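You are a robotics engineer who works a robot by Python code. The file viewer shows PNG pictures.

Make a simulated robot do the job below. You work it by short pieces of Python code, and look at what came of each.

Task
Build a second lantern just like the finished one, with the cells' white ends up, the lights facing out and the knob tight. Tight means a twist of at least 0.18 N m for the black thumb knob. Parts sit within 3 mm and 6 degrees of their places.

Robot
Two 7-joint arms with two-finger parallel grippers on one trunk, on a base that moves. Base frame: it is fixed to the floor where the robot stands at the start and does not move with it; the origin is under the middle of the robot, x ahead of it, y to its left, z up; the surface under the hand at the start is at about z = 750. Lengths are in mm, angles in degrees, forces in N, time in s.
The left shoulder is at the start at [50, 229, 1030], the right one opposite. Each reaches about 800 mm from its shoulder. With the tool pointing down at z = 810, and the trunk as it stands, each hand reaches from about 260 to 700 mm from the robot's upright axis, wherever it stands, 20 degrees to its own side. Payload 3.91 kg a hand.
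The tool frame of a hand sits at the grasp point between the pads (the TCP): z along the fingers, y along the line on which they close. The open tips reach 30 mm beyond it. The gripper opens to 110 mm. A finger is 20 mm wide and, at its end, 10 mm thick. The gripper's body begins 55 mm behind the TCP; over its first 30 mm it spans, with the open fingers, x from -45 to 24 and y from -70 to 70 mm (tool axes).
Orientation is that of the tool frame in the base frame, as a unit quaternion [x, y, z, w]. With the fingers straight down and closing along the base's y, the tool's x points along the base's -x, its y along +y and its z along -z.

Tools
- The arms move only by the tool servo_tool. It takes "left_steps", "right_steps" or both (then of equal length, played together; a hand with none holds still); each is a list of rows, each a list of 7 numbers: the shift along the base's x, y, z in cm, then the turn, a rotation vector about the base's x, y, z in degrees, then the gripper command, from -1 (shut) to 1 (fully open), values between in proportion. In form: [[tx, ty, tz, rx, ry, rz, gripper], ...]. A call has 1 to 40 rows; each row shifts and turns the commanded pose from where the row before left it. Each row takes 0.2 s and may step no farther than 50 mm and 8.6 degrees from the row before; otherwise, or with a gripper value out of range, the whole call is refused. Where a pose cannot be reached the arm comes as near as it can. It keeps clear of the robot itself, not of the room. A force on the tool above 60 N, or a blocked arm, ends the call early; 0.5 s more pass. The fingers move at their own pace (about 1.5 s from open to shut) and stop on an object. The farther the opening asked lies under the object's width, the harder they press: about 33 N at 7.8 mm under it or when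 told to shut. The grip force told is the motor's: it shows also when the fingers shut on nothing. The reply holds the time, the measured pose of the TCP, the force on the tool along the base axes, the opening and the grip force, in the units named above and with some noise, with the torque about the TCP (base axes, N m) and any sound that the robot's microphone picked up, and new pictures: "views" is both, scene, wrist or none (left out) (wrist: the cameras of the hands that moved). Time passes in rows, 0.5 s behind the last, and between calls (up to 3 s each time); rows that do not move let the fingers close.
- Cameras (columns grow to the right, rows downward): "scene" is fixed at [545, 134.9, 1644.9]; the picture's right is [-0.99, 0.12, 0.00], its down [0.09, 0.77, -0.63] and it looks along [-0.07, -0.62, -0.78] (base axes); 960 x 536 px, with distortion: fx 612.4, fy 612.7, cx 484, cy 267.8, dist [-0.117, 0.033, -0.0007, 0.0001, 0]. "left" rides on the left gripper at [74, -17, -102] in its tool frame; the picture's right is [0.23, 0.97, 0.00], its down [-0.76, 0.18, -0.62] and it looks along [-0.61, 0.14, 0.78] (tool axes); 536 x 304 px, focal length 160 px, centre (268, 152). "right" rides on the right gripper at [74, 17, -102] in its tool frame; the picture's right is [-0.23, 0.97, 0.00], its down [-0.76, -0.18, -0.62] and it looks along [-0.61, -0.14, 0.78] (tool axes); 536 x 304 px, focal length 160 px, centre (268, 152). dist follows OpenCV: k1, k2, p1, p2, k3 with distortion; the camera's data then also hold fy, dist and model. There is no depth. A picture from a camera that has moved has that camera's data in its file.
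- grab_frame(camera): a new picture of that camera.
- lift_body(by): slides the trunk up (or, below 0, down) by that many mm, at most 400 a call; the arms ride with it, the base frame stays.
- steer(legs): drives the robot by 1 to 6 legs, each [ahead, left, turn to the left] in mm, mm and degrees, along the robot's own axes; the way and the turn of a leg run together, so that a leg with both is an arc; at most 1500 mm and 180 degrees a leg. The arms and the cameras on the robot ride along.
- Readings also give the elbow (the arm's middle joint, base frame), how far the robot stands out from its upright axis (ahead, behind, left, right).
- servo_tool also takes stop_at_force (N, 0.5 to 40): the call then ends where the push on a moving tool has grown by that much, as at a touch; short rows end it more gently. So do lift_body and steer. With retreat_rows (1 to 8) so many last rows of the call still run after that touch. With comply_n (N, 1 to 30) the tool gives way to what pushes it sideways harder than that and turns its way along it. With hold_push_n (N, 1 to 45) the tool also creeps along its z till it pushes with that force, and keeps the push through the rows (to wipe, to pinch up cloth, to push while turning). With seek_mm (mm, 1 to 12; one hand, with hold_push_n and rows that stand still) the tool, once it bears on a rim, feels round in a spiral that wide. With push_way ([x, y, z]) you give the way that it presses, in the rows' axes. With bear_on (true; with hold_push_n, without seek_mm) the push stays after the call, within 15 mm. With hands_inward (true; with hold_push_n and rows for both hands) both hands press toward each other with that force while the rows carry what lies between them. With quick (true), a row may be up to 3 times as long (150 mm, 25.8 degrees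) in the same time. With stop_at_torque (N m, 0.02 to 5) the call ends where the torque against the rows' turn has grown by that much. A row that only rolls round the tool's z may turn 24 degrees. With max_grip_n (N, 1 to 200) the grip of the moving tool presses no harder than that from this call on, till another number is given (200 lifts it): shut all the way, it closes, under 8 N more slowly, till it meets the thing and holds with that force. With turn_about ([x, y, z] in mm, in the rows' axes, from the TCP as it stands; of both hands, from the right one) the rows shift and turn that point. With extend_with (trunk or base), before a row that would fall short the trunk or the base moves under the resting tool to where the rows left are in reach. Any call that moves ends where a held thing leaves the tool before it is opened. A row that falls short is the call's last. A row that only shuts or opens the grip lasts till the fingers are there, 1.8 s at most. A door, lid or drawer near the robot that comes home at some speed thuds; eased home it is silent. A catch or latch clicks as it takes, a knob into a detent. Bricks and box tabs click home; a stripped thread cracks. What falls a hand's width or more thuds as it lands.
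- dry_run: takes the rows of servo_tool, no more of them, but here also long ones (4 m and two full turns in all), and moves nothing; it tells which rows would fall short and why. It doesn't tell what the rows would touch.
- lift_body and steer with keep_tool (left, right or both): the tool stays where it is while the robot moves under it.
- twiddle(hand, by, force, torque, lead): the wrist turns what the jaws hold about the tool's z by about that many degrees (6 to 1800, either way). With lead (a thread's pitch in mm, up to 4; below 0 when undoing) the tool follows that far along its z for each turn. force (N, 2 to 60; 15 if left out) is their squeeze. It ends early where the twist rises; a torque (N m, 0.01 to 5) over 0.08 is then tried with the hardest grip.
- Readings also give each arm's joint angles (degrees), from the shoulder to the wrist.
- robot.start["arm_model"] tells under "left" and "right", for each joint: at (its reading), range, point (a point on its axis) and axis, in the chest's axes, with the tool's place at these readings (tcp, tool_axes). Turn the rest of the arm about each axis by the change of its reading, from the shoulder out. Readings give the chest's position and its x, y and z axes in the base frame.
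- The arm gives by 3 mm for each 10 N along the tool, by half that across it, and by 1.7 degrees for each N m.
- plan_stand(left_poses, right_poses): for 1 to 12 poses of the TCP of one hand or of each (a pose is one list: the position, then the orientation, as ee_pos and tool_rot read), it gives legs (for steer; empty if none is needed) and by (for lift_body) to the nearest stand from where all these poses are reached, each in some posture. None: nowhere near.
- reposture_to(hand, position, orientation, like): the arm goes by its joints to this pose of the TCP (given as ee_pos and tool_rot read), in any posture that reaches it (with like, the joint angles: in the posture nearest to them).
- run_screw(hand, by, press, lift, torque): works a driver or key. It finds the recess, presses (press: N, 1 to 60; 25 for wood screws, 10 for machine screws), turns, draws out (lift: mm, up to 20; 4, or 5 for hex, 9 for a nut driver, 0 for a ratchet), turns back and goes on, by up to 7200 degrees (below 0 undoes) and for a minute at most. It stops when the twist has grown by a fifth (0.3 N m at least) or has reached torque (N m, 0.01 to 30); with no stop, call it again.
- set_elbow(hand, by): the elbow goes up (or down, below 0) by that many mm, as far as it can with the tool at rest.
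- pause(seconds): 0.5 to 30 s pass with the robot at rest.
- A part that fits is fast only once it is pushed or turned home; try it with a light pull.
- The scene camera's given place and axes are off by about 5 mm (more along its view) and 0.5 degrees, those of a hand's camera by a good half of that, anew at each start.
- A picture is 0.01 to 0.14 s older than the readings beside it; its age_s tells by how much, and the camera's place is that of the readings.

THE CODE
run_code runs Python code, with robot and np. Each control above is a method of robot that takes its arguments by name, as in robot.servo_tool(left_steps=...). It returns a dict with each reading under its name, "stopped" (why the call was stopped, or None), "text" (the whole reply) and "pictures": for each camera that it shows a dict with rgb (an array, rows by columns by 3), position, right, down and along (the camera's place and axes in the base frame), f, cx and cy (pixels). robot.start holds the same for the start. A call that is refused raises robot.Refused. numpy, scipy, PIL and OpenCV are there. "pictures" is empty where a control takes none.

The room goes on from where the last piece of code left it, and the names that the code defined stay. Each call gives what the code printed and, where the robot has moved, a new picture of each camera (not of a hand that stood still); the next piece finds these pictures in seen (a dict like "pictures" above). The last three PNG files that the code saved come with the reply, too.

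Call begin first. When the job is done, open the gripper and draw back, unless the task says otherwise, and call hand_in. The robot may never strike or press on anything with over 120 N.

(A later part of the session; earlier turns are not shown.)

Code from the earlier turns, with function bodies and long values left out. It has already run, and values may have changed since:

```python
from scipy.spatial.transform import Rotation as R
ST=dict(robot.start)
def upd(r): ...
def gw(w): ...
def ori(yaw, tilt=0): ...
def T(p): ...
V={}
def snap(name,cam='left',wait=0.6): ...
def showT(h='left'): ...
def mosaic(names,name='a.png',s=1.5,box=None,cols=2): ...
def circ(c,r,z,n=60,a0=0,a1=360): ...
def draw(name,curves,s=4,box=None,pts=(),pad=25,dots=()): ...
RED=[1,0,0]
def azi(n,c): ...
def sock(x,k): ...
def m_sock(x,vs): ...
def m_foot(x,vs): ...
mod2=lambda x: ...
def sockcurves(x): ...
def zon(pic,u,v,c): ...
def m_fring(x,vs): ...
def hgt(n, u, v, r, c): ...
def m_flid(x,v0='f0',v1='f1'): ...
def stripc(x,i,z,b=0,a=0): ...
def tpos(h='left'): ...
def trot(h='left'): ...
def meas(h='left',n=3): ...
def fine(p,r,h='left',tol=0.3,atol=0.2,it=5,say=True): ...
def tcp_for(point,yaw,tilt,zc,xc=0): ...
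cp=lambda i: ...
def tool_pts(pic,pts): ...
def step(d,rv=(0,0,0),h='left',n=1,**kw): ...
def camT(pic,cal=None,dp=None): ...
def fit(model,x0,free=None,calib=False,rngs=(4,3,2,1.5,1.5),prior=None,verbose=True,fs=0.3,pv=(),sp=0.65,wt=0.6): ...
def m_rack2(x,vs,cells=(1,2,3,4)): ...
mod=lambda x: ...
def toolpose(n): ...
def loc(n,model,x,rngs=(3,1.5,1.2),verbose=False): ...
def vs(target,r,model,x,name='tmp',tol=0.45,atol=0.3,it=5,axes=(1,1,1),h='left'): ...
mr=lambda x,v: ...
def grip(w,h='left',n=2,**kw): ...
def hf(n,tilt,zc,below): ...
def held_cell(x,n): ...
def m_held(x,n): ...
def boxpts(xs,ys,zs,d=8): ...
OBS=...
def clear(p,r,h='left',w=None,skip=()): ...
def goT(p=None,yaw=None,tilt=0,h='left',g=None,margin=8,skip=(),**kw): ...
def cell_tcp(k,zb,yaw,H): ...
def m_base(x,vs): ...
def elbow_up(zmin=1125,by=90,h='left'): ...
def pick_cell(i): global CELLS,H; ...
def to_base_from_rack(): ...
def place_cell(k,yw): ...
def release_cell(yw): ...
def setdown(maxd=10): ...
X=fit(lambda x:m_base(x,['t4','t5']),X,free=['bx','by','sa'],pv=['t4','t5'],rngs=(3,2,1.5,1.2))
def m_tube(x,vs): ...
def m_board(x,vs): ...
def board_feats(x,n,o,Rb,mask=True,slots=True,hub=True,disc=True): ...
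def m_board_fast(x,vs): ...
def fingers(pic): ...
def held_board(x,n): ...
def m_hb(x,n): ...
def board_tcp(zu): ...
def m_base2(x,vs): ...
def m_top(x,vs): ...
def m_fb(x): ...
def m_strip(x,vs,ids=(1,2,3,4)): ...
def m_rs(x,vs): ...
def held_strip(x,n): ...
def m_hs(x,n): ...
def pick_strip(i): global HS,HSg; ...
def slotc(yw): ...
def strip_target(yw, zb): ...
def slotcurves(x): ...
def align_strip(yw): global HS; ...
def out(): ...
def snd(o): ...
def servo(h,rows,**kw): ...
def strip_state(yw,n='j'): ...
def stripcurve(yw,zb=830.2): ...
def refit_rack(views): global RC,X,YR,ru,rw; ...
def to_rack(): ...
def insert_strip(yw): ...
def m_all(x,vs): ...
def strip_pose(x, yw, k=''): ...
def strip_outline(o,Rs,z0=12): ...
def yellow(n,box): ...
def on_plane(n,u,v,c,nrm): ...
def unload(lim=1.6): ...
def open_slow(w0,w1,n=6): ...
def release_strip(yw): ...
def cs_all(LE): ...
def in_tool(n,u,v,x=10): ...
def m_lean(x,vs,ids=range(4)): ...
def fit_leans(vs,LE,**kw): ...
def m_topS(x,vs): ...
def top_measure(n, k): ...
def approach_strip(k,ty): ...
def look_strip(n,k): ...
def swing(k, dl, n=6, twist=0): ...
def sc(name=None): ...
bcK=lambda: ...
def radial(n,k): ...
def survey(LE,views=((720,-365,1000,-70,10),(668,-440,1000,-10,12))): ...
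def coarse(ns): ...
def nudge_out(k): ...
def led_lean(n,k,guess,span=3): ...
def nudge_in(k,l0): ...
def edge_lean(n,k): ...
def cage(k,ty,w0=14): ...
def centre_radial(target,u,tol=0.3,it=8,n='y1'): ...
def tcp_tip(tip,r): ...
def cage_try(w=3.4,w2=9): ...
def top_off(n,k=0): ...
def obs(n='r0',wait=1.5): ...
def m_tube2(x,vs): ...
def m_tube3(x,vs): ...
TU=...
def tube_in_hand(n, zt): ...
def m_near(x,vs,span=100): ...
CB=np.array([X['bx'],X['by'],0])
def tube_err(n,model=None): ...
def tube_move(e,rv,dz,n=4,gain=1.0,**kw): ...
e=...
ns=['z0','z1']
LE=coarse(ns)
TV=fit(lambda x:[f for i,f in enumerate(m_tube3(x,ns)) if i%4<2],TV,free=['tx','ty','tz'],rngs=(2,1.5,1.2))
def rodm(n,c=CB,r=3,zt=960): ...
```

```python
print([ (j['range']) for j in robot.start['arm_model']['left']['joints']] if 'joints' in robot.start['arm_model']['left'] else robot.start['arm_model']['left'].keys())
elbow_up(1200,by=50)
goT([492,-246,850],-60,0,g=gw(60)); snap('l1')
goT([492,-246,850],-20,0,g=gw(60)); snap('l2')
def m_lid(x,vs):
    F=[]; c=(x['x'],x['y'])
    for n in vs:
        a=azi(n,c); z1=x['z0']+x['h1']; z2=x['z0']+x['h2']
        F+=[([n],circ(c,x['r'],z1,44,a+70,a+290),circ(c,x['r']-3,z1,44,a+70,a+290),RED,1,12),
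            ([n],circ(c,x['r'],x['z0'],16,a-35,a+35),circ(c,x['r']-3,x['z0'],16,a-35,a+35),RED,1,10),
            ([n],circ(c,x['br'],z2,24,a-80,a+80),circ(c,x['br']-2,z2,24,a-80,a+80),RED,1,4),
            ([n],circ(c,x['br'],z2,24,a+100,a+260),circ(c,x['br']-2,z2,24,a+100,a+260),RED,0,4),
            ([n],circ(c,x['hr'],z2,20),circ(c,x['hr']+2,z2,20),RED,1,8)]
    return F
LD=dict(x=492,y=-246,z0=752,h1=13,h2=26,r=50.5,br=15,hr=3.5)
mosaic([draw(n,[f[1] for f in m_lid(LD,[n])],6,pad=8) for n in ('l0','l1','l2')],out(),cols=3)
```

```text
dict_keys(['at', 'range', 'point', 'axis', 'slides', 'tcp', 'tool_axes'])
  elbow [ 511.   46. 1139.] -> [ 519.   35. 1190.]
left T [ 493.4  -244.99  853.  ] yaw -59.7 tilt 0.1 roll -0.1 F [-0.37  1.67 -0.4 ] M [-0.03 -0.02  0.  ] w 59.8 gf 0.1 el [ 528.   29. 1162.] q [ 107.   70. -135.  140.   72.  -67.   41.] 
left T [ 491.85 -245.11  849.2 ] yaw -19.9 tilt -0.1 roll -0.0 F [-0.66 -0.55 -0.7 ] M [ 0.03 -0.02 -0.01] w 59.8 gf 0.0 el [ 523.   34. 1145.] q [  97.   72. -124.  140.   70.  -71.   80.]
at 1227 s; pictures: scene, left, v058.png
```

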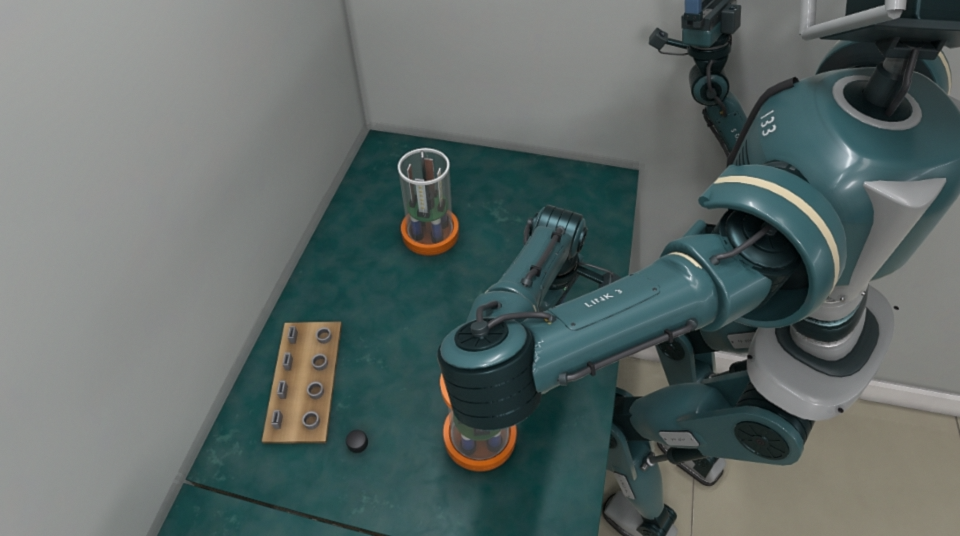

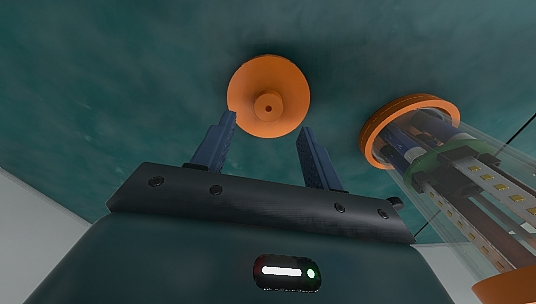

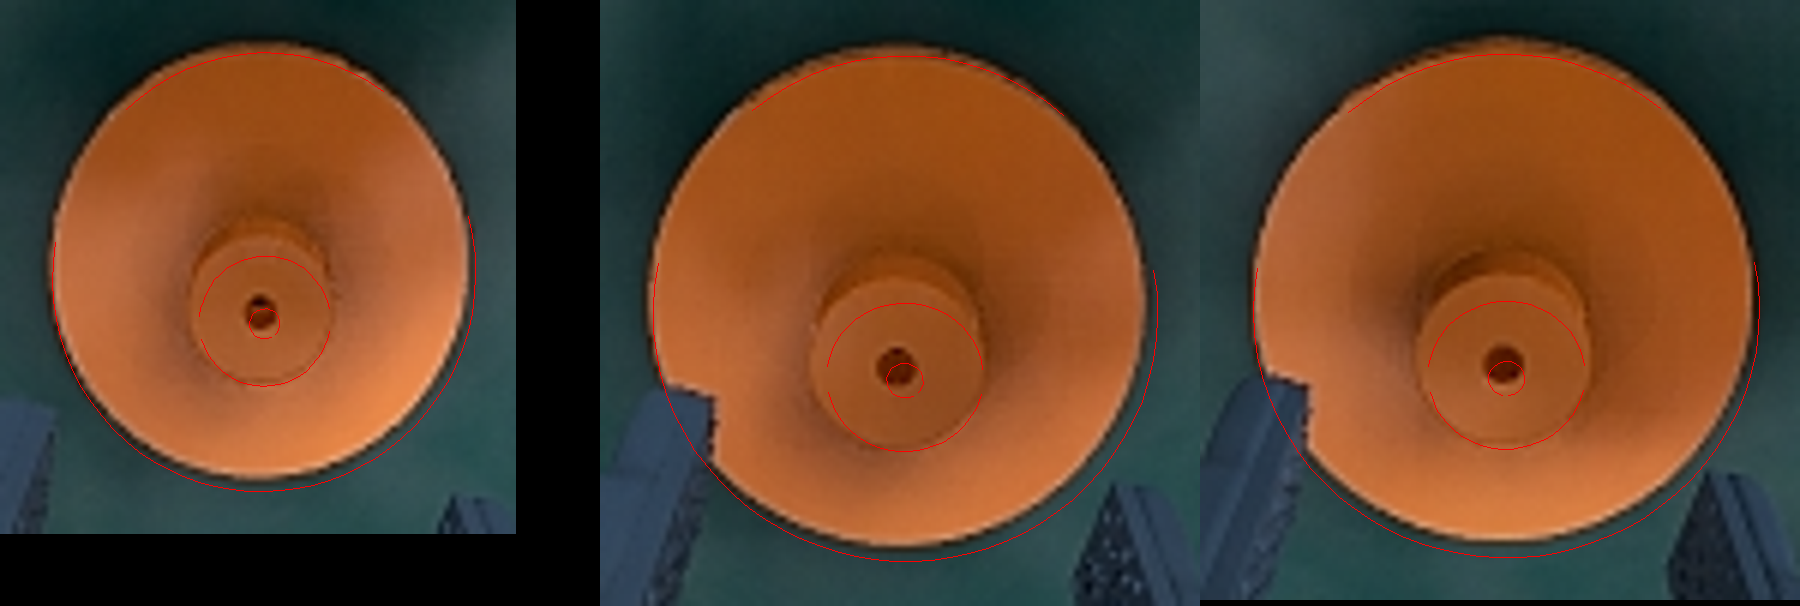

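```python
goT([520,-320,850],-130,0,g=gw(70)) if False else None
goT([470,-300,850],-20,0,g=gw(80)); snap('l3')
goT([560,-300,850],-40,0,g=gw(80)); snap('l4')
LD=dict(x=489.5,y=-244,z0=752,h1=13,h2=26,r=50,br=17,hr=3.5)
vl=['l0','l1','l2','l3','l4']
LD=fit(lambda x:m_lid(x,vl),LD,free=['x','y','h1','h2','r','br','hr'],pv=vl,rngs=(3,2,1.5,1.2,1.2))
mosaic([draw(n,[f[1] for f in m_lid(LD,[n])],6,pad=8) for n in ('l1','l3','l4')],out(),cols=3)
```

```text
left T [ 468.5  -298.85  850.1 ] yaw -20.1 tilt 0.0 roll 0.0 F [-0.03 -0.22  0.8 ] M [-0.01 -0.03  0.01] w 79.8 gf 0.0 el [ 563.  -34. 1142.] q [  93.   57. -119.  138.   71.  -71.   94.] 
left T [ 560.54 -301.16  851.  ] yaw -39.9 tilt -0.1 roll 0.1 F [-0.45  0.69 -0.2 ] M [ 0.02 -0.02  0.  ] w 79.8 gf 0.1 el [ 557.  -26. 1155.] q [  99.   59. -122.  122.   81.  -68.   54.] 
n 516 mad 0.20 x=488.95(0.37) y=-245.58(0.30) h1=11.38(1.03) h2=25.95(0.80) r=49.70(0.29) br=16.58(0.10) hr=3.71(0.09)
dp {'l0': [-0.6, -0.8, 0.0], 'l1': [-0.2, -0.2, 0.4], 'l2': [0.1, 0.6, -0.1], 'l3': [0.5, 0.5, -0.2], 'l4': [0.2, -0.1, 0.2]}
at 1230 s; pictures: scene, left
```

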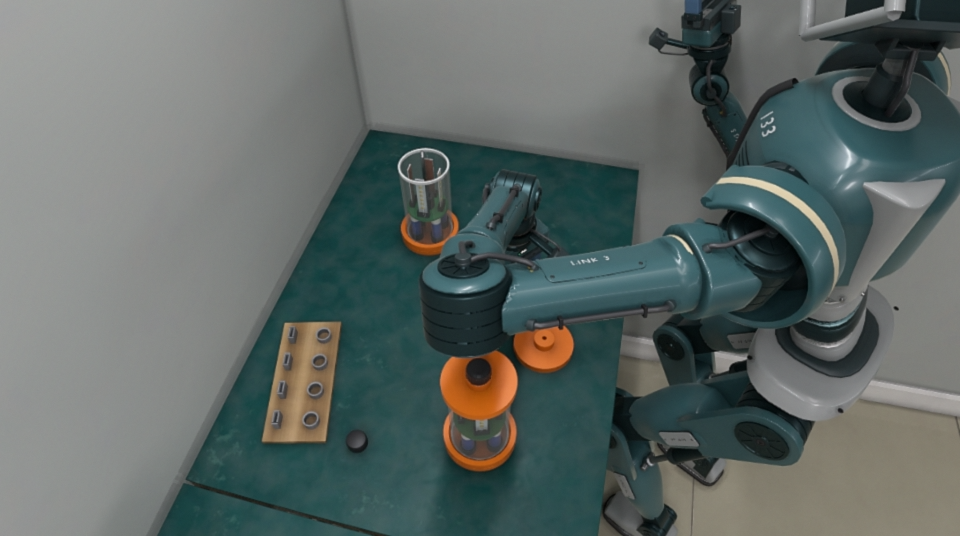

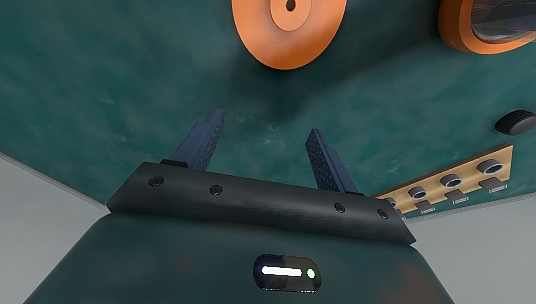

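```python
goT([LD['x'],LD['y'],850],-60,0,g=gw(50)); elbow_up(1190,by=40)
goT([LD['x'],LD['y'],815],-60,0,g=gw(50),step=12); showT()
snap('l5'); vl=vl+['l5']
LD=fit(lambda x:m_lid(x,vl),LD,free=['x','y','h1','h2','r','br','hr'],pv=vl,rngs=(1.5,1.2,1.2))
p,r=vs([LD['x'],LD['y'],812],ori(-60,0),m_lid,LD,'l6',tol=0.6,atol=0.22,it=5,axes=(1,1,0))
step([0,0,797-p[2]],n=6,stop_at_force=3); print(ST['stopped'])
p,r=vs([LD['x'],LD['y'],797],ori(-60,0),m_lid,LD,'l6',tol=0.6,atol=0.3,it=3,axes=(1,1,0)); print(p); showT()
mosaic([draw(n,[f[1] for f in m_lid(LD,[n])]+fingers(V[n]),6,pad=8) for n in ('l6',)],out(),cols=1)
```

```text
left T [ 491.61 -243.5   849.4 ] yaw -60.1 tilt 0.3 roll -0.0 F [-0.51  0.25  0.4 ] M [-0.02  0.03 -0.02] w 50.2 gf 0.1 el [ 520.   39. 1138.] q [  97.   73. -124.  140.   70.  -71.   40.] 
  elbow [ 520.   39. 1138.] -> [ 532.   21. 1178.]
left T [ 487.31 -245.75  813.2 ] yaw -60.0 tilt -0.3 roll 0.2 F [-0.21 -0.92 -0.1 ] M [-0.    0.01 -0.02] w 50.2 gf 0.1 el [ 542.    3. 1163.] q [ 103.   64. -140.  137.   64.  -61.   47.] 
left T [ 487.31 -245.75  813.2 ] yaw -60.0 tilt -0.3 roll 0.2 F [-0.21 -0.92 -0.1 ] M [-0.    0.01 -0.02] w 50.2 gf 0.1 el [ 542.    3. 1163.] q [ 103.   64. -140.  137.   64.  -61.   47.] 
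n 623 mad 0.18 x=488.99(0.33) y=-245.48(0.28) h1=11.73(0.88) h2=26.45(0.68) r=49.62(0.26) br=16.71(0.09) hr=3.68(0.08)
dp {'l0': [-0.5, -0.7, 0.1], 'l1': [-0.1, -0.2, 0.5], 'l2': [0.2, 0.7, 0.0], 'l3': [0.6, 0.6, -0.1], 'l4': [0.2, -0.1, 0.2], 'l5': [-0.5, -0.3, -0.3]}
  vs [ 2.74  1.83 -0.  ] [-0.14 -0.13  0.03] dp [-0.58 -0.41 -0.43]
  vs [-1.18  1.06 -0.  ] [-0.18 -0.1  -0.2 ] dp [ 0.12 -0.64  0.98]
  vs [ 0.63 -0.05 -0.  ] [ 0.32 -0.05  0.4 ] dp [ 0.4  -1.13  0.92]
  vs [ 0.62  0.04 -0.  ] [-0.41  0.28 -0.17] dp [-0.63 -1.74  1.23]
  vs [-0.57 -0.4  -0.  ] [ 0.17 -0.17 -0.15] dp [-0.2  -1.23  0.3 ]
  vs [ 0.5  -0.25 -0.  ] [ 0.21  0.03 -0.26] dp [-0.69 -1.04 -0.27]
None
  vs [-0.47 -0.21  0.  ] [ 0.26 -0.1  -0.08] dp [0.55 0.4  0.29]
[ 489.46 -245.27  796.34]
left T [ 489.17 -243.51  794.9 ] yaw -59.8 tilt 0.1 roll -0.2 F [0.38 0.13 0.6 ] M [ 0.    0.   -0.02] w 50.2 gf 0.1 el [ 530.   23. 1119.] q [  86.   69. -124.  134.   60.  -65.   43.]
at 1244 s; pictures: scene, left, v060.png
```

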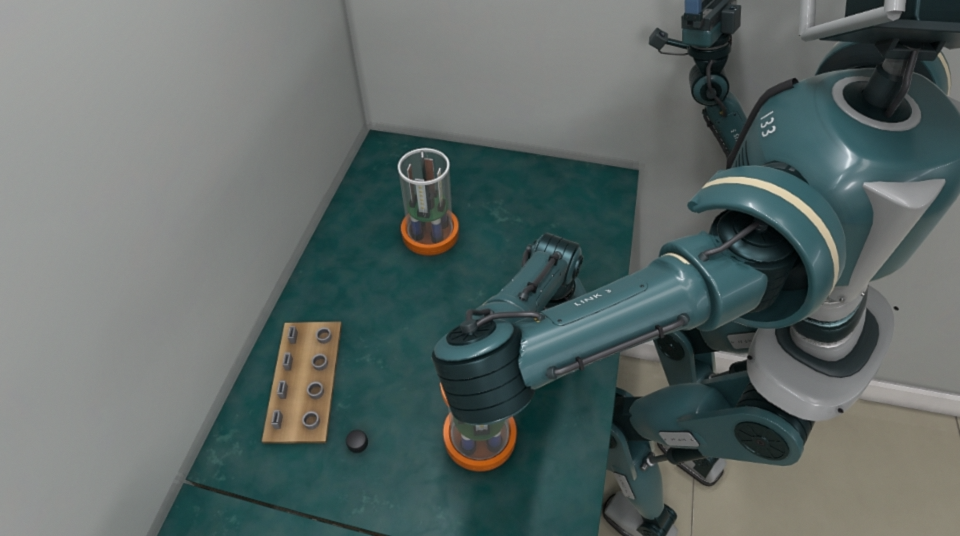

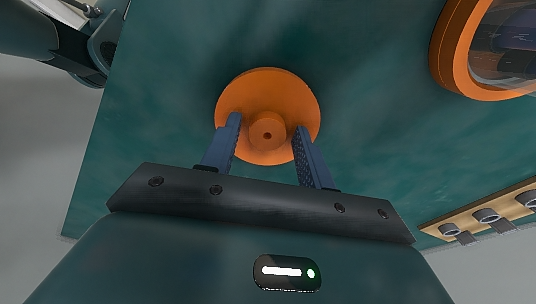

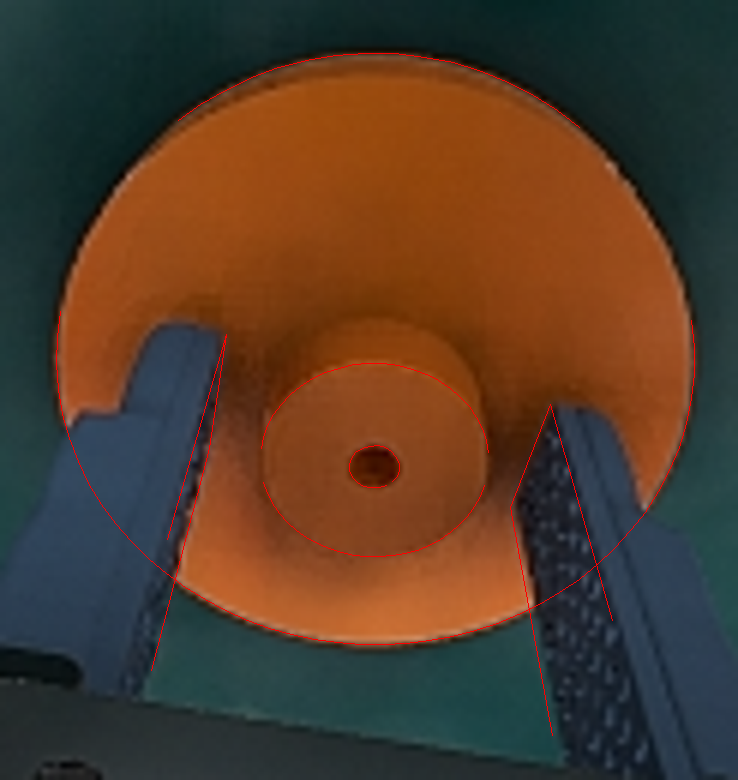

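```python
grip(40,n=3); grip(0,n=8,max_grip_n=20); snap('l7')
step([0,0,25],n=5); upd(robot.pause(seconds=1)); showT(); snap('l8')
def lid_pose_feats(n,o,Rl,x):
    # o: centre of the skirt's lower edge, Rl: lid axes (z up)
    W=lambda P:Rl.apply(P)+o; cam=Rl.inv().apply(camT(V[n])['position']-o); a=np.degrees(np.arctan2(cam[1],cam[0])); c=(0,0); z1=x['h1']; z2=x['h2']
    return [([n],W(circ(c,x['r'],z1,22,a+60,a+150)),W(circ(c,x['r']-3,z1,22,a+60,a+150)),RED,1,12),
            ([n],W(circ(c,x['r'],z1,22,a-150,a-60)),W(circ(c,x['r']-3,z1,22,a-150,a-60)),RED,1,12),
            ([n],W(circ(c,x['r'],z1,8,a+165,a+195)),W(circ(c,x['r']-3,z1,8,a+165,a+195)),RED,1,12),
            ([n],W(circ(c,x['r'],0,16,a-35,a+35)),W(circ(c,x['r']-3,0,16,a-35,a+35)),RED,1,10),
            ([n],W(circ(c,x['br'],z2,16,a-55,a+55)),W(circ(c,x['br']-2,z2,16,a-55,a+55)),RED,1,3),
            ([n],W(circ(c,x['br'],z2,16,a+130,a+230)),W(circ(c,x['br']-2,z2,16,a+130,a+230)),RED,0,3),
            ([n],W(circ(c,x['hr'],z2,24)),W(circ(c,x['hr']+2,z2,24)),RED,1,8)]
FLIP=R.from_euler('x',180,degrees=True)
def lid_world(n,h):
    p,r=toolpose(n); Rl=r*R.from_rotvec(np.radians([h['rx'],h['ry'],0]))*FLIP
    return p+r.apply([h['x'],h['y'],h['z']])-Rl.apply([0,0,LD['h2']]),Rl
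def lid_in_hand(ns,h0=dict(x=0,y=0,z=18,rx=0,ry=0)):
    return fit(lambda h:[f for n in ns for f in lid_pose_feats(n,*lid_world(n,h),LD)],h0,rngs=(2,1.5,1.2,1.2),prior=dict(rx=1,ry=1))
for n in ('l6','l7','l8'): LH=lid_in_hand([n])
mosaic([draw('l8',[f[1] for f in lid_pose_feats('l8',*lid_world('l8',LH),LD)],8,pad=8)],out(),cols=1)
```

```text
left T [ 489.27 -243.47  794.9 ] yaw -60.4 tilt 0.1 roll -0.1 F [-0.89  0.43  0.  ] M [-0.02 -0.01  0.  ] w 40.3 gf 0.0 el [ 530.   23. 1119.] q [  86.   69. -124.  134.   60.  -65.   42.] 
left T [ 489.17 -243.51  795.  ] yaw -60.4 tilt 0.1 roll -0.2 F [ 0.04 -0.73 -2.  ] M [0.01 0.03 0.01] w 33.3 gf 19.0 el [ 530.   23. 1119.] q [  86.   69. -124.  135.   60.  -65.   42.] 
left T [ 488.35 -243.58  820.  ] yaw -60.4 tilt 0.1 roll -0.2 F [ 0.04 -0.73 -0.7 ] M [ 0.01 -0.01 -0.01] w 33.3 gf 19.1 el [ 526.   30. 1127.] q [  89.   71. -122.  137.   64.  -68.   41.] 
n 96 mad 0.23 x=0.14(0.16) y=-0.42(0.15) z=17.95(0.27) rx=0.06(0.40) ry=-0.09(0.31)
n 97 mad 0.24 x=0.16(0.17) y=-0.02(0.16) z=18.16(0.25) rx=-0.07(0.39) ry=-0.16(0.36)
n 96 mad 0.22 x=0.11(0.17) y=-0.13(0.16) z=18.06(0.25) rx=-0.23(0.38) ry=-0.06(0.36)
at 1250 s; pictures: scene, left, v061.png
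```

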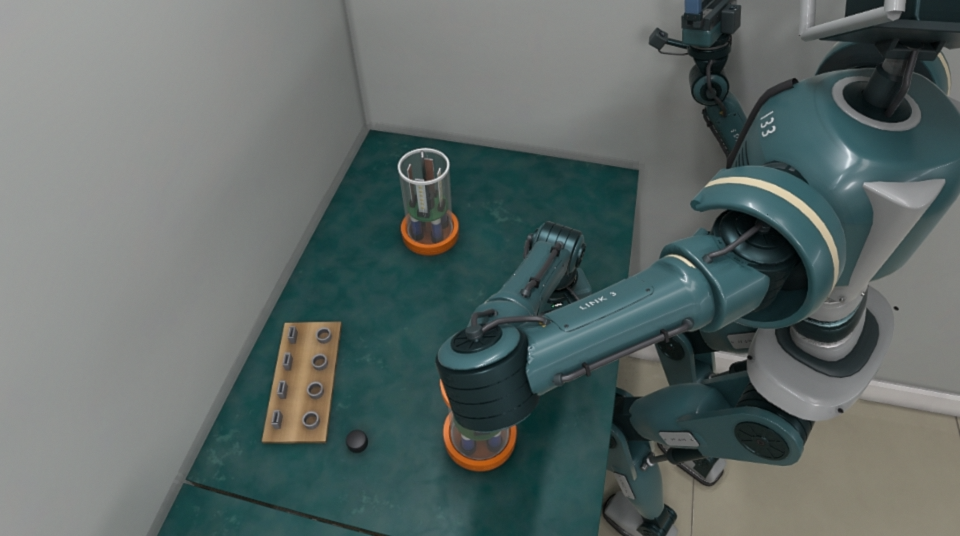

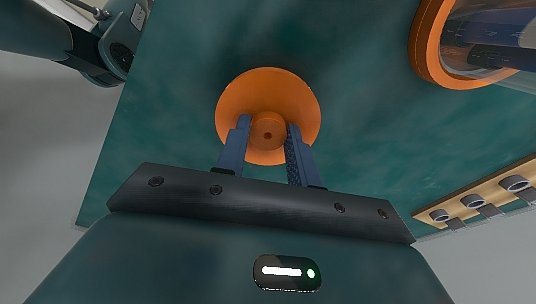

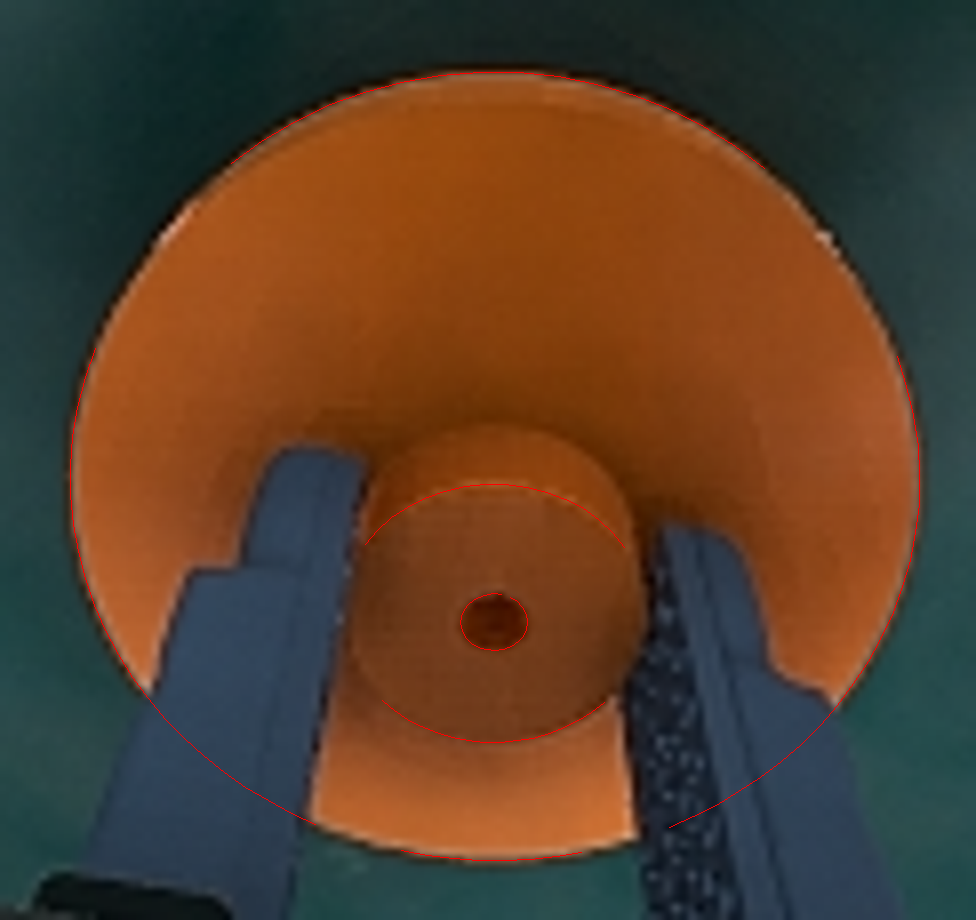

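```python
goT([520,-300,900],-60,0)
goT([570,-380,1040],-60,0)
goT([745.2,-448.7,1035],-60,0,step=15)
def m_near2(x,vs):
    c=(x['bx'],x['by']); F=[]
    for n in vs:
        a=azi(n,c); p,r=toolpose(n); cam=camT(V[n])['position']
        def vis(P):
            # not hidden by the held lid (with a margin)
            zl=p[2]-44; s=(cam[2]-zl)/(cam[2]-P[:,2]); Q=cam[:2]+(P[:,:2]-cam[:2])*s[:,None]
            return np.hypot(*(Q-p[:2]).T)>52.5
        for rr,z,ref,ch,spans,thr in ((x['R1'],x['z0'],(x['R1']-3,x['z0']),RED,[(-38,38)],10),(x['R1'],x['bz'],(x['R1']-3,x['bz']),RED,[(55,110),(-110,-55)],12),(x['R2'],x['bz'],(x['R2']+3,x['bz']),RED,[(-70,70)],12)):
            for a0,a1 in spans:
                N=int(abs(a1-a0)/3); P=circ(c,rr,z,N,a+a0,a+a1); Q=circ(c,ref[0],ref[1],N,a+a0,a+a1); m=vis(P)
                if m.sum()>=3: F.append(([n],P[m],Q[m],ch,1,thr))
    return F
snap('m0'); 
mosaic([draw('m0',[f[1] for f in m_near2(X,['m0'])]+[circ((TV['tx'],TV['ty']),43.8,930,60)],10,(215,25,325,125))],out(),cols=1)
```

```text
left T [ 521.6 -298.9  899.4] yaw -59.8 tilt -0.2 roll 0.6 F [-0.03  0.09 -1.4 ] M [-0.02  0.02  0.01] w 33.3 gf 18.9 el [ 551.   -7. 1154.] q [  99.   62. -111.  133.   84.  -78.   40.] 
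left T [ 568.38 -382.86 1044.3 ] yaw -59.8 tilt 0.1 roll -0.1 F [-0.69 -0.45 -0.7 ] M [ 0.01  0.04 -0.02] w 33.3 gf 18.9 el [ 569.  -85. 1217.] q [111.  46. -98. 112. 106. -92.  34.] 
left T [ 746.94 -445.56 1032.9 ] yaw -59.8 tilt 0.1 roll -0.2 F [-0.32 -0.   -0.8 ] M [-0.02 -0.02 -0.02] w 33.3 gf 19.8 el [ 588. -195. 1201.] q [103.  26. -99.  58. 102. -93.   1.]
at 1257 s; pictures: scene, left, v062.png
```

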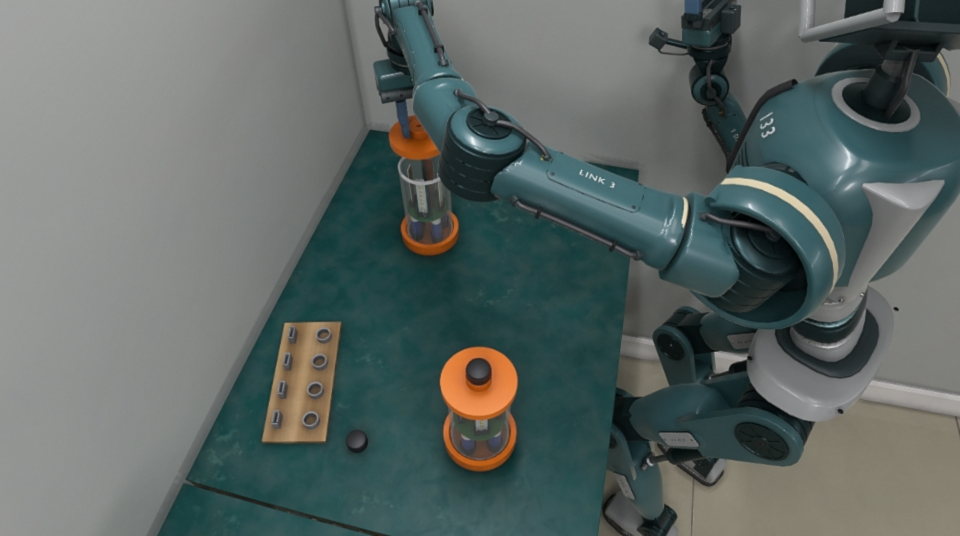

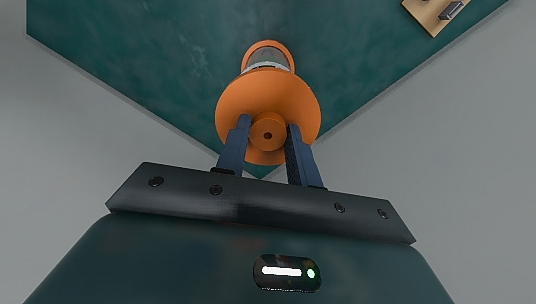

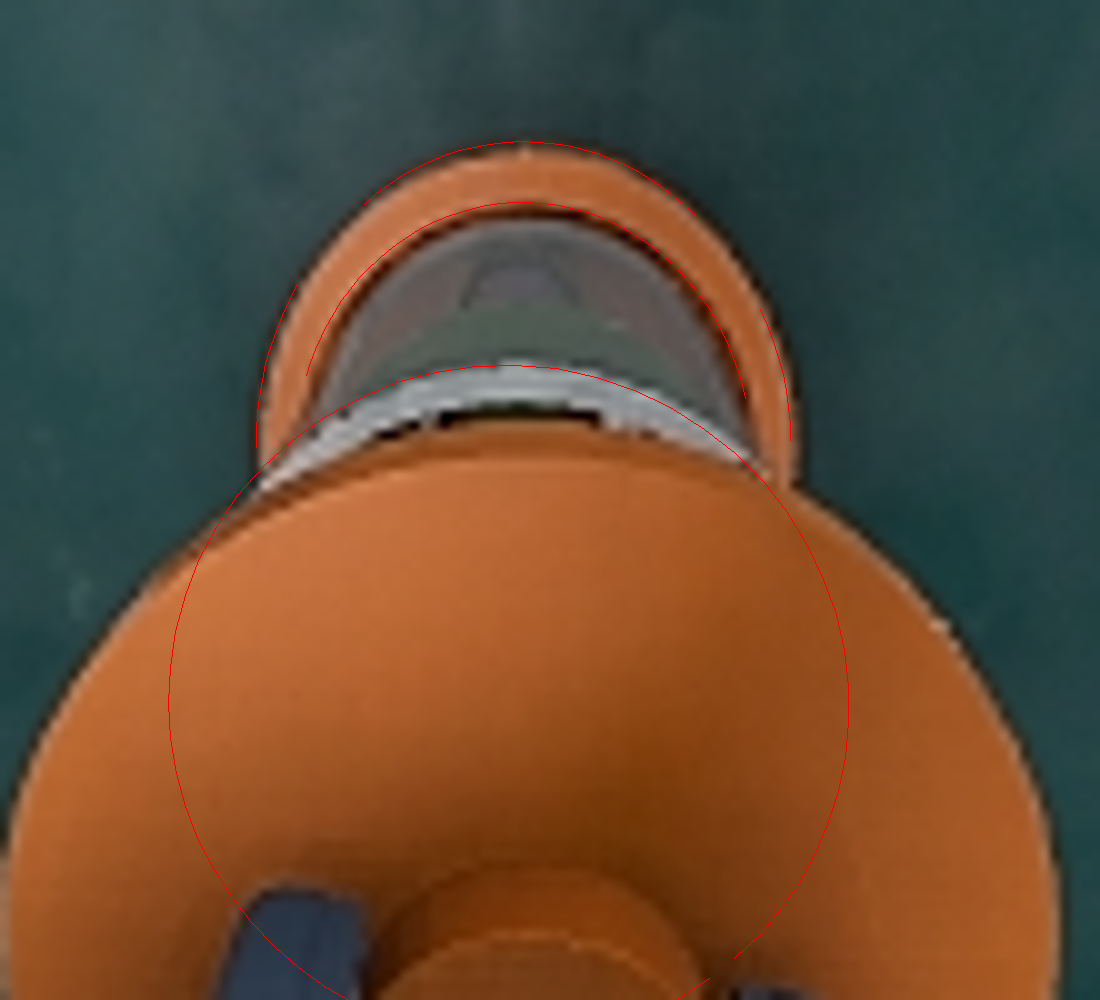

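```python
def lid_err(n='m0'):
    snap(n); p,r=loc(n,lambda x:m_near2(x,[n]),X)
    o,Rl=lid_world(n,LH); h=o+Rl.apply([0,0,10]); e=(CB-h)[:2]; rv=np.degrees(np.cross(Rl.apply([0,0,1]),[0,0,1]))
    print('skirt z %.1f err'%o[2],np.round(e,2),'raw',np.round((CB-V[n]['tcp']*0-tpos())[:2],2),'tilt fix',np.round(rv,2),'dp',np.round(V[n]['dp'],1),'F',np.round(T(ST['left_ft_force']),1))
    return e,rv,o
e,rv,o=lid_err()
step([e[0],e[1],-8],n=4); e,rv,o=lid_err()
for i in range(4):
    step([e[0]*0.6,e[1]*0.6,-4.5],n=3,stop_at_force=2); assert not ST['stopped']; e,rv,o=lid_err()
mosaic([draw('m0',[f[1] for f in m_near2(X,['m0'])]+[circ((TV['tx'],TV['ty']),43.8,930,60)],10,(215,25,325,125))],out(),cols=1)
```

```text
skirt z 989.0 err [-0.53 -1.8 ] raw [-1.77 -3.55] tilt fix [ 0.21  0.06 -0.  ] dp [-1.2 -0.3  0.1] F [-0.6 -0.1 -0.3]
skirt z 981.3 err [-0.16  0.94] raw [-0.51 -1.1 ] tilt fix [ 0.16  0.01 -0.  ] dp [1.  0.3 0.1] F [ 0.5 -0.5 -0.5]
skirt z 976.9 err [1.15 1.19] raw [0.56 1.61] tilt fix [ 0.21  0.07 -0.  ] dp [-1.   0.5 -0.4] F [ 0.1  0.8 -0.8]
skirt z 970.0 err [ 0.77 -0.15] raw [-1.2  -1.55] tilt fix [ 0.28  0.16 -0.  ] dp [-0.4  1.   0.3] F [-0.3  0.3  0.2]
skirt z 967.5 err [ 0.05 -0.4 ] raw [-1.09 -0.35] tilt fix [ 0.36  0.09 -0.  ] dp [-1.7  1.8  0. ] F [-0.3  0.1 -0.6]
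skirt z 962.0 err [-0.39 -0.09] raw [-2.07 -0.27] tilt fix [ 0.29  0.03 -0.  ] dp [-1.  -0.4  0.4] F [-0.9  1.2 -1.5]
at 1266 s; pictures: scene, left, v063.png
```

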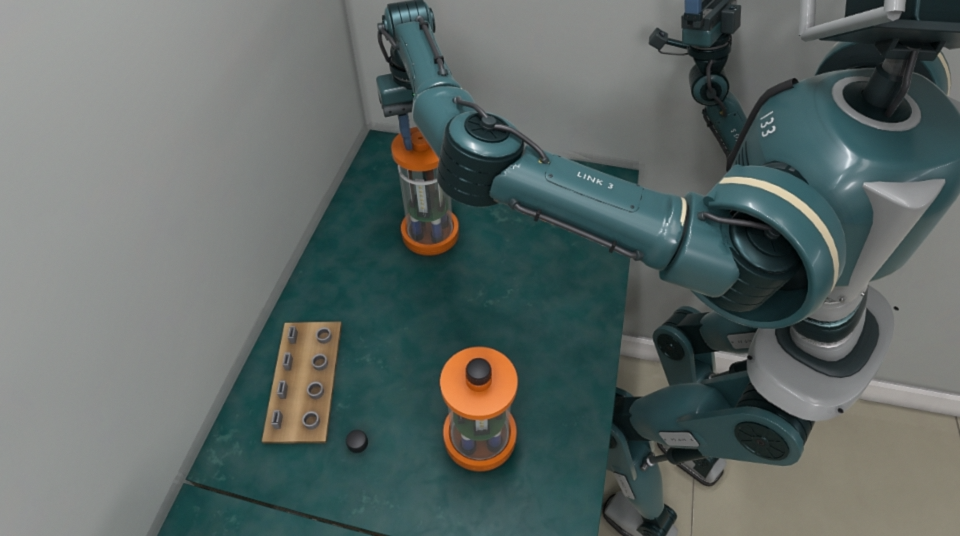

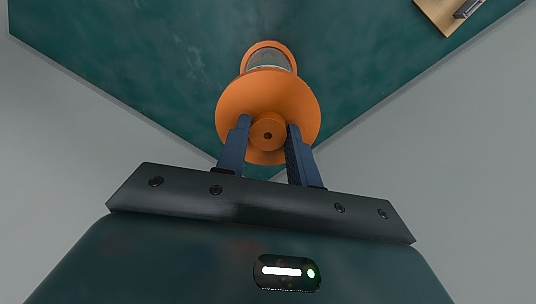

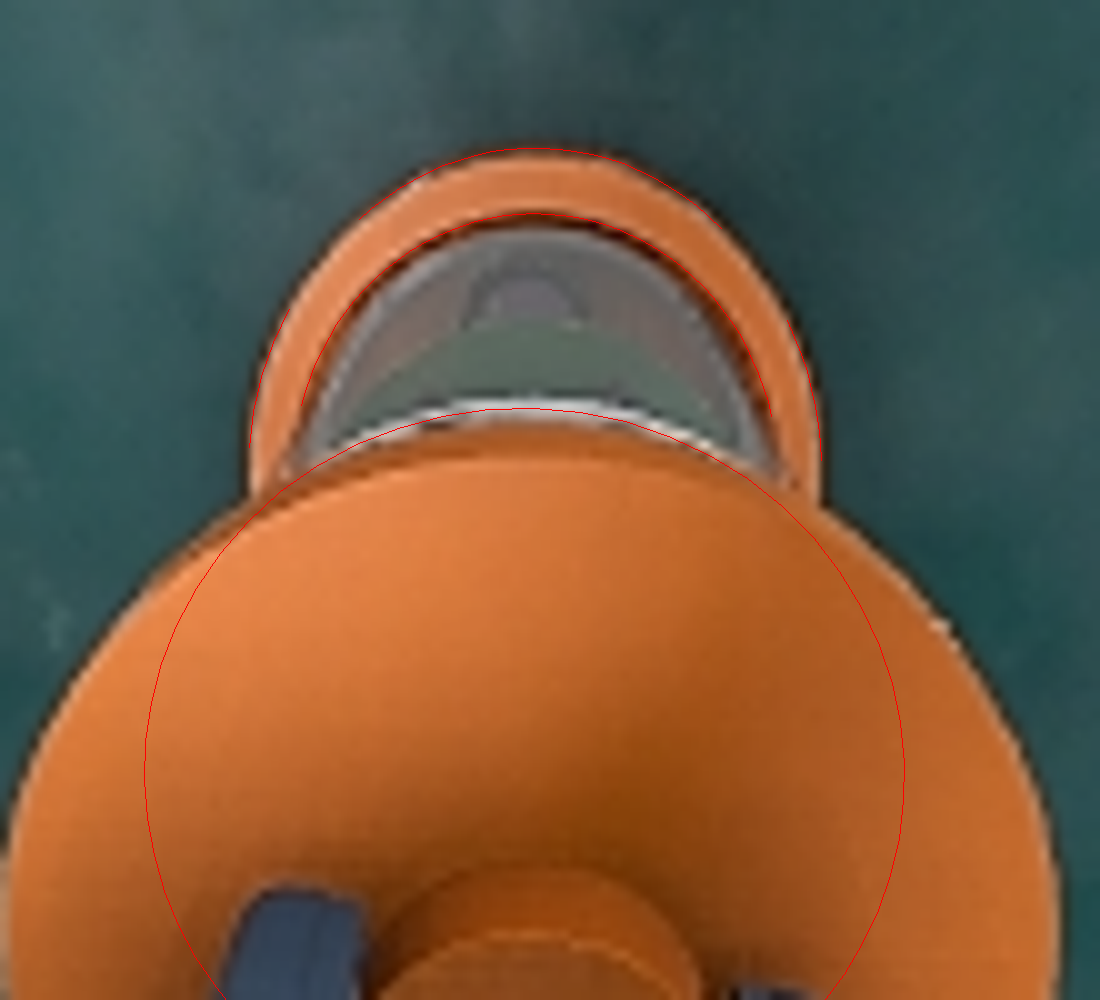

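```python
o_=step([-0.1,0,-8],n=8,stop_at_force=1.8); print(o_['stopped']); e,rv,o=lid_err()
if not o_['stopped']:
    o_=step([e[0]*0.5,e[1]*0.5,-8],n=14,stop_at_force=1.8); print(o_['stopped']); e,rv,o=lid_err()
upd(robot.pause(seconds=1.5)); print(T(ST['left_ft_force']),T(ST['left_ft_torque']) if 'left_ft_torque' in ST else [k for k in ST if 'torq' in k])
mosaic([draw('m0',[f[1] for f in m_near2(X,['m0'])],8,(210,25,330,175))],out(),cols=1)
```

```text
None
skirt z 954.5 err [-0.15  1.12] raw [-1.7  0.5] tilt fix [ 0.33  0.2  -0.  ] dp [-0.3  1.   0.3] F [-0.3 -0.1 -0.7]
stopped in row 8 (left hand): the force on the tool changed by as much as was asked; the commanded pose now lies on the row's line, as far along as the tool got
skirt z 953.5 err [-0.28  1.04] raw [-1.54  0.34] tilt fix [ 0.2   0.13 -0.  ] dp [-1.3  0.5 -0.3] F [-1.8  1.5 -0.6]
[-0.37 -0.76  0.6 ] []
at 1273 s; pictures: scene, left, v064.png
```

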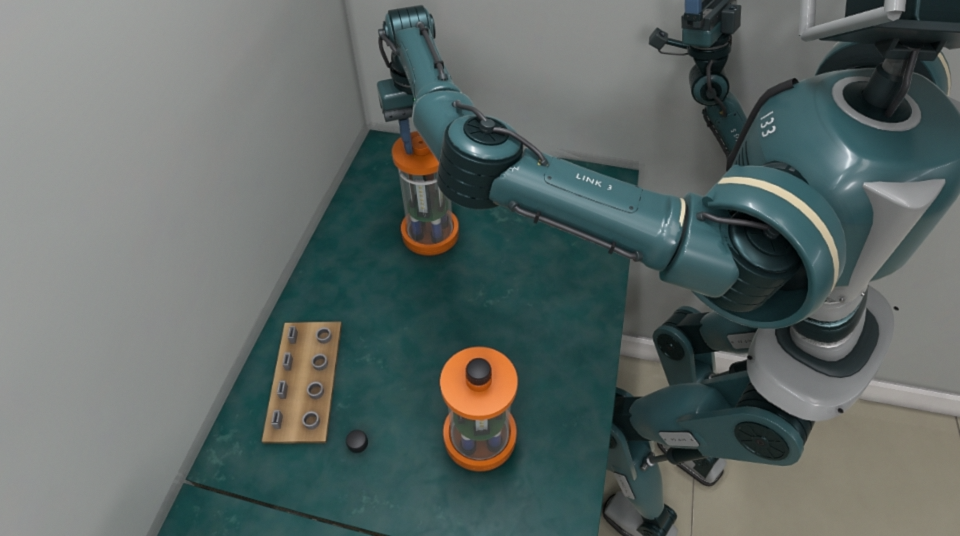

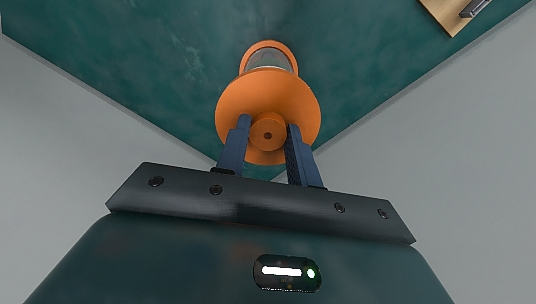

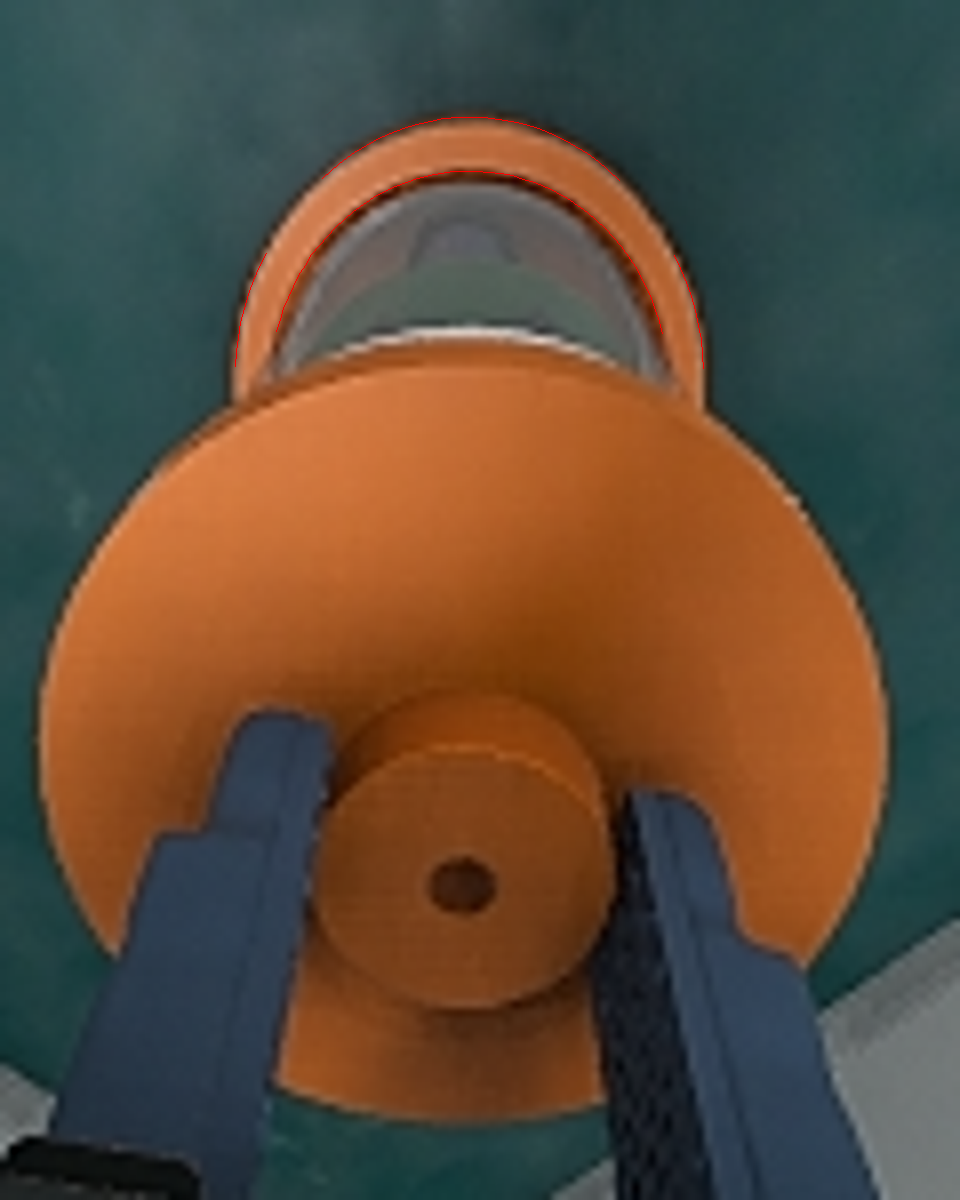

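```python
step([e[0],e[1],3],n=3); e,rv,o=lid_err()
for i in range(5):
    if np.linalg.norm(e)<0.5: break
    step([e[0]*0.8,e[1]*0.8,1.2 if o[2]<956 else -1.2],n=2); e,rv,o=lid_err()
o_=step([0,0,-8],n=14,stop_at_force=2.0); print(o_['stopped']); e,rv,o=lid_err()
upd(robot.pause(seconds=1.5)); print(T(ST['left_ft_force']))
```

```text
skirt z 953.8 err [-0.67 -0.26] raw [-1.75 -0.26] tilt fix [ 0.23  0.1  -0.  ] dp [-0.9 -0.2  0.2] F [ 0.1  0.3 -1.5]
skirt z 957.1 err [ 0.36 -0.13] raw [-0.13 -0.97] tilt fix [ 0.25  0.1  -0.  ] dp [-1.9  0.5 -0.2] F [ 0.6  0.7 -1.3]
None
skirt z 948.1 err [ 0.9  -1.05] raw [-0.4  -2.01] tilt fix [ 0.21  0.13 -0.  ] dp [-0.4  0.7 -0.2] F [ 0.1  0.3 -1.1]
[-0.36  0.72 -0.4 ]
at 1281 s; pictures: scene, left
```

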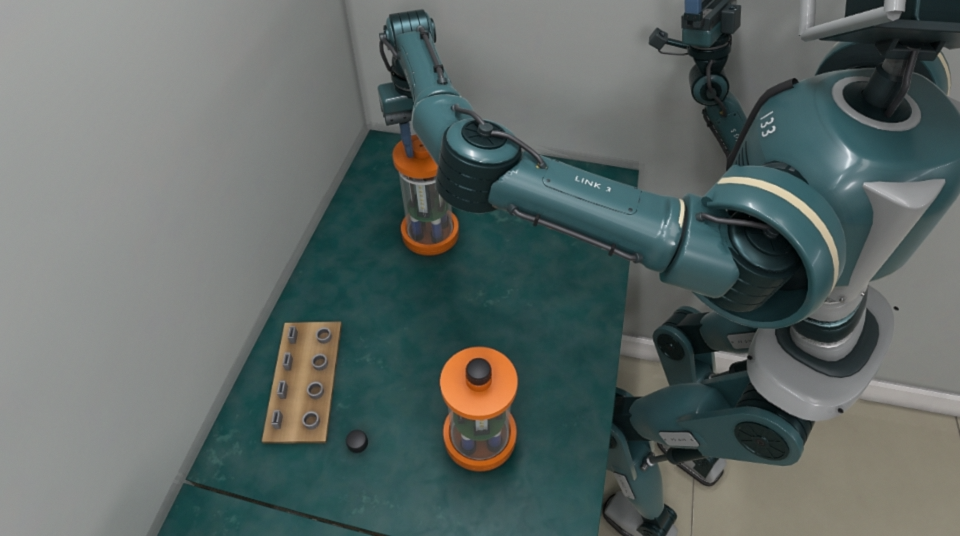

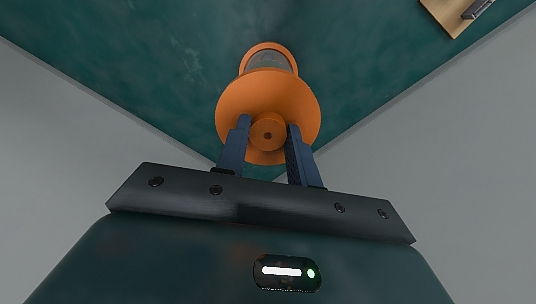

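```python
def favg(s=1.5):
    upd(robot.pause(seconds=s)); return T(ST['left_ft_force'])
for i in range(4):
    f=favg(1.0); corr=np.clip(e*0.4,-0.45,0.45)
    o_=step([corr[0],corr[1],-4.5],n=8,stop_at_force=2.2); print(o_['stopped'],np.round(f,1)); e,rv,o=lid_err()
    if o_['stopped']: break
print(favg())
mosaic([draw('m0',[f[1] for f in m_near2(X,['m0'])],8,(210,25,330,175))],out(),cols=1)
```

```text
None [ 0.1 -0.1 -0.8]
skirt z 941.8 err [0.25 0.32] raw [-0.69 -1.8 ] tilt fix [ 0.18  0.12 -0.  ] dp [-0.6  0.4  0.4] F [ 0.2  1.1 -1.2]
None [-0.5  2.6 -0.8]
skirt z 937.4 err [-0.02  0.  ] raw [-1.12 -0.57] tilt fix [ 0.27  0.05 -0.  ] dp [-0.2  0.1  0.3] F [-0.2 -0.3 -0.8]
stopped in row 8 (left hand): the force on the tool changed by as much as was asked; the commanded pose now lies on the row's line, as far along as the tool got [ 0.2 -0.3 -1.1]
skirt z 932.4 err [-0.31 -0.71] raw [-0.92 -0.82] tilt fix [ 0.35  0.06 -0.  ] dp [-1.1  1.  -0. ] F [-0.  -0.5 -0.3]
[-0.27  1.07  0.2 ]
at 1293 s; pictures: scene, left, v065.png
```

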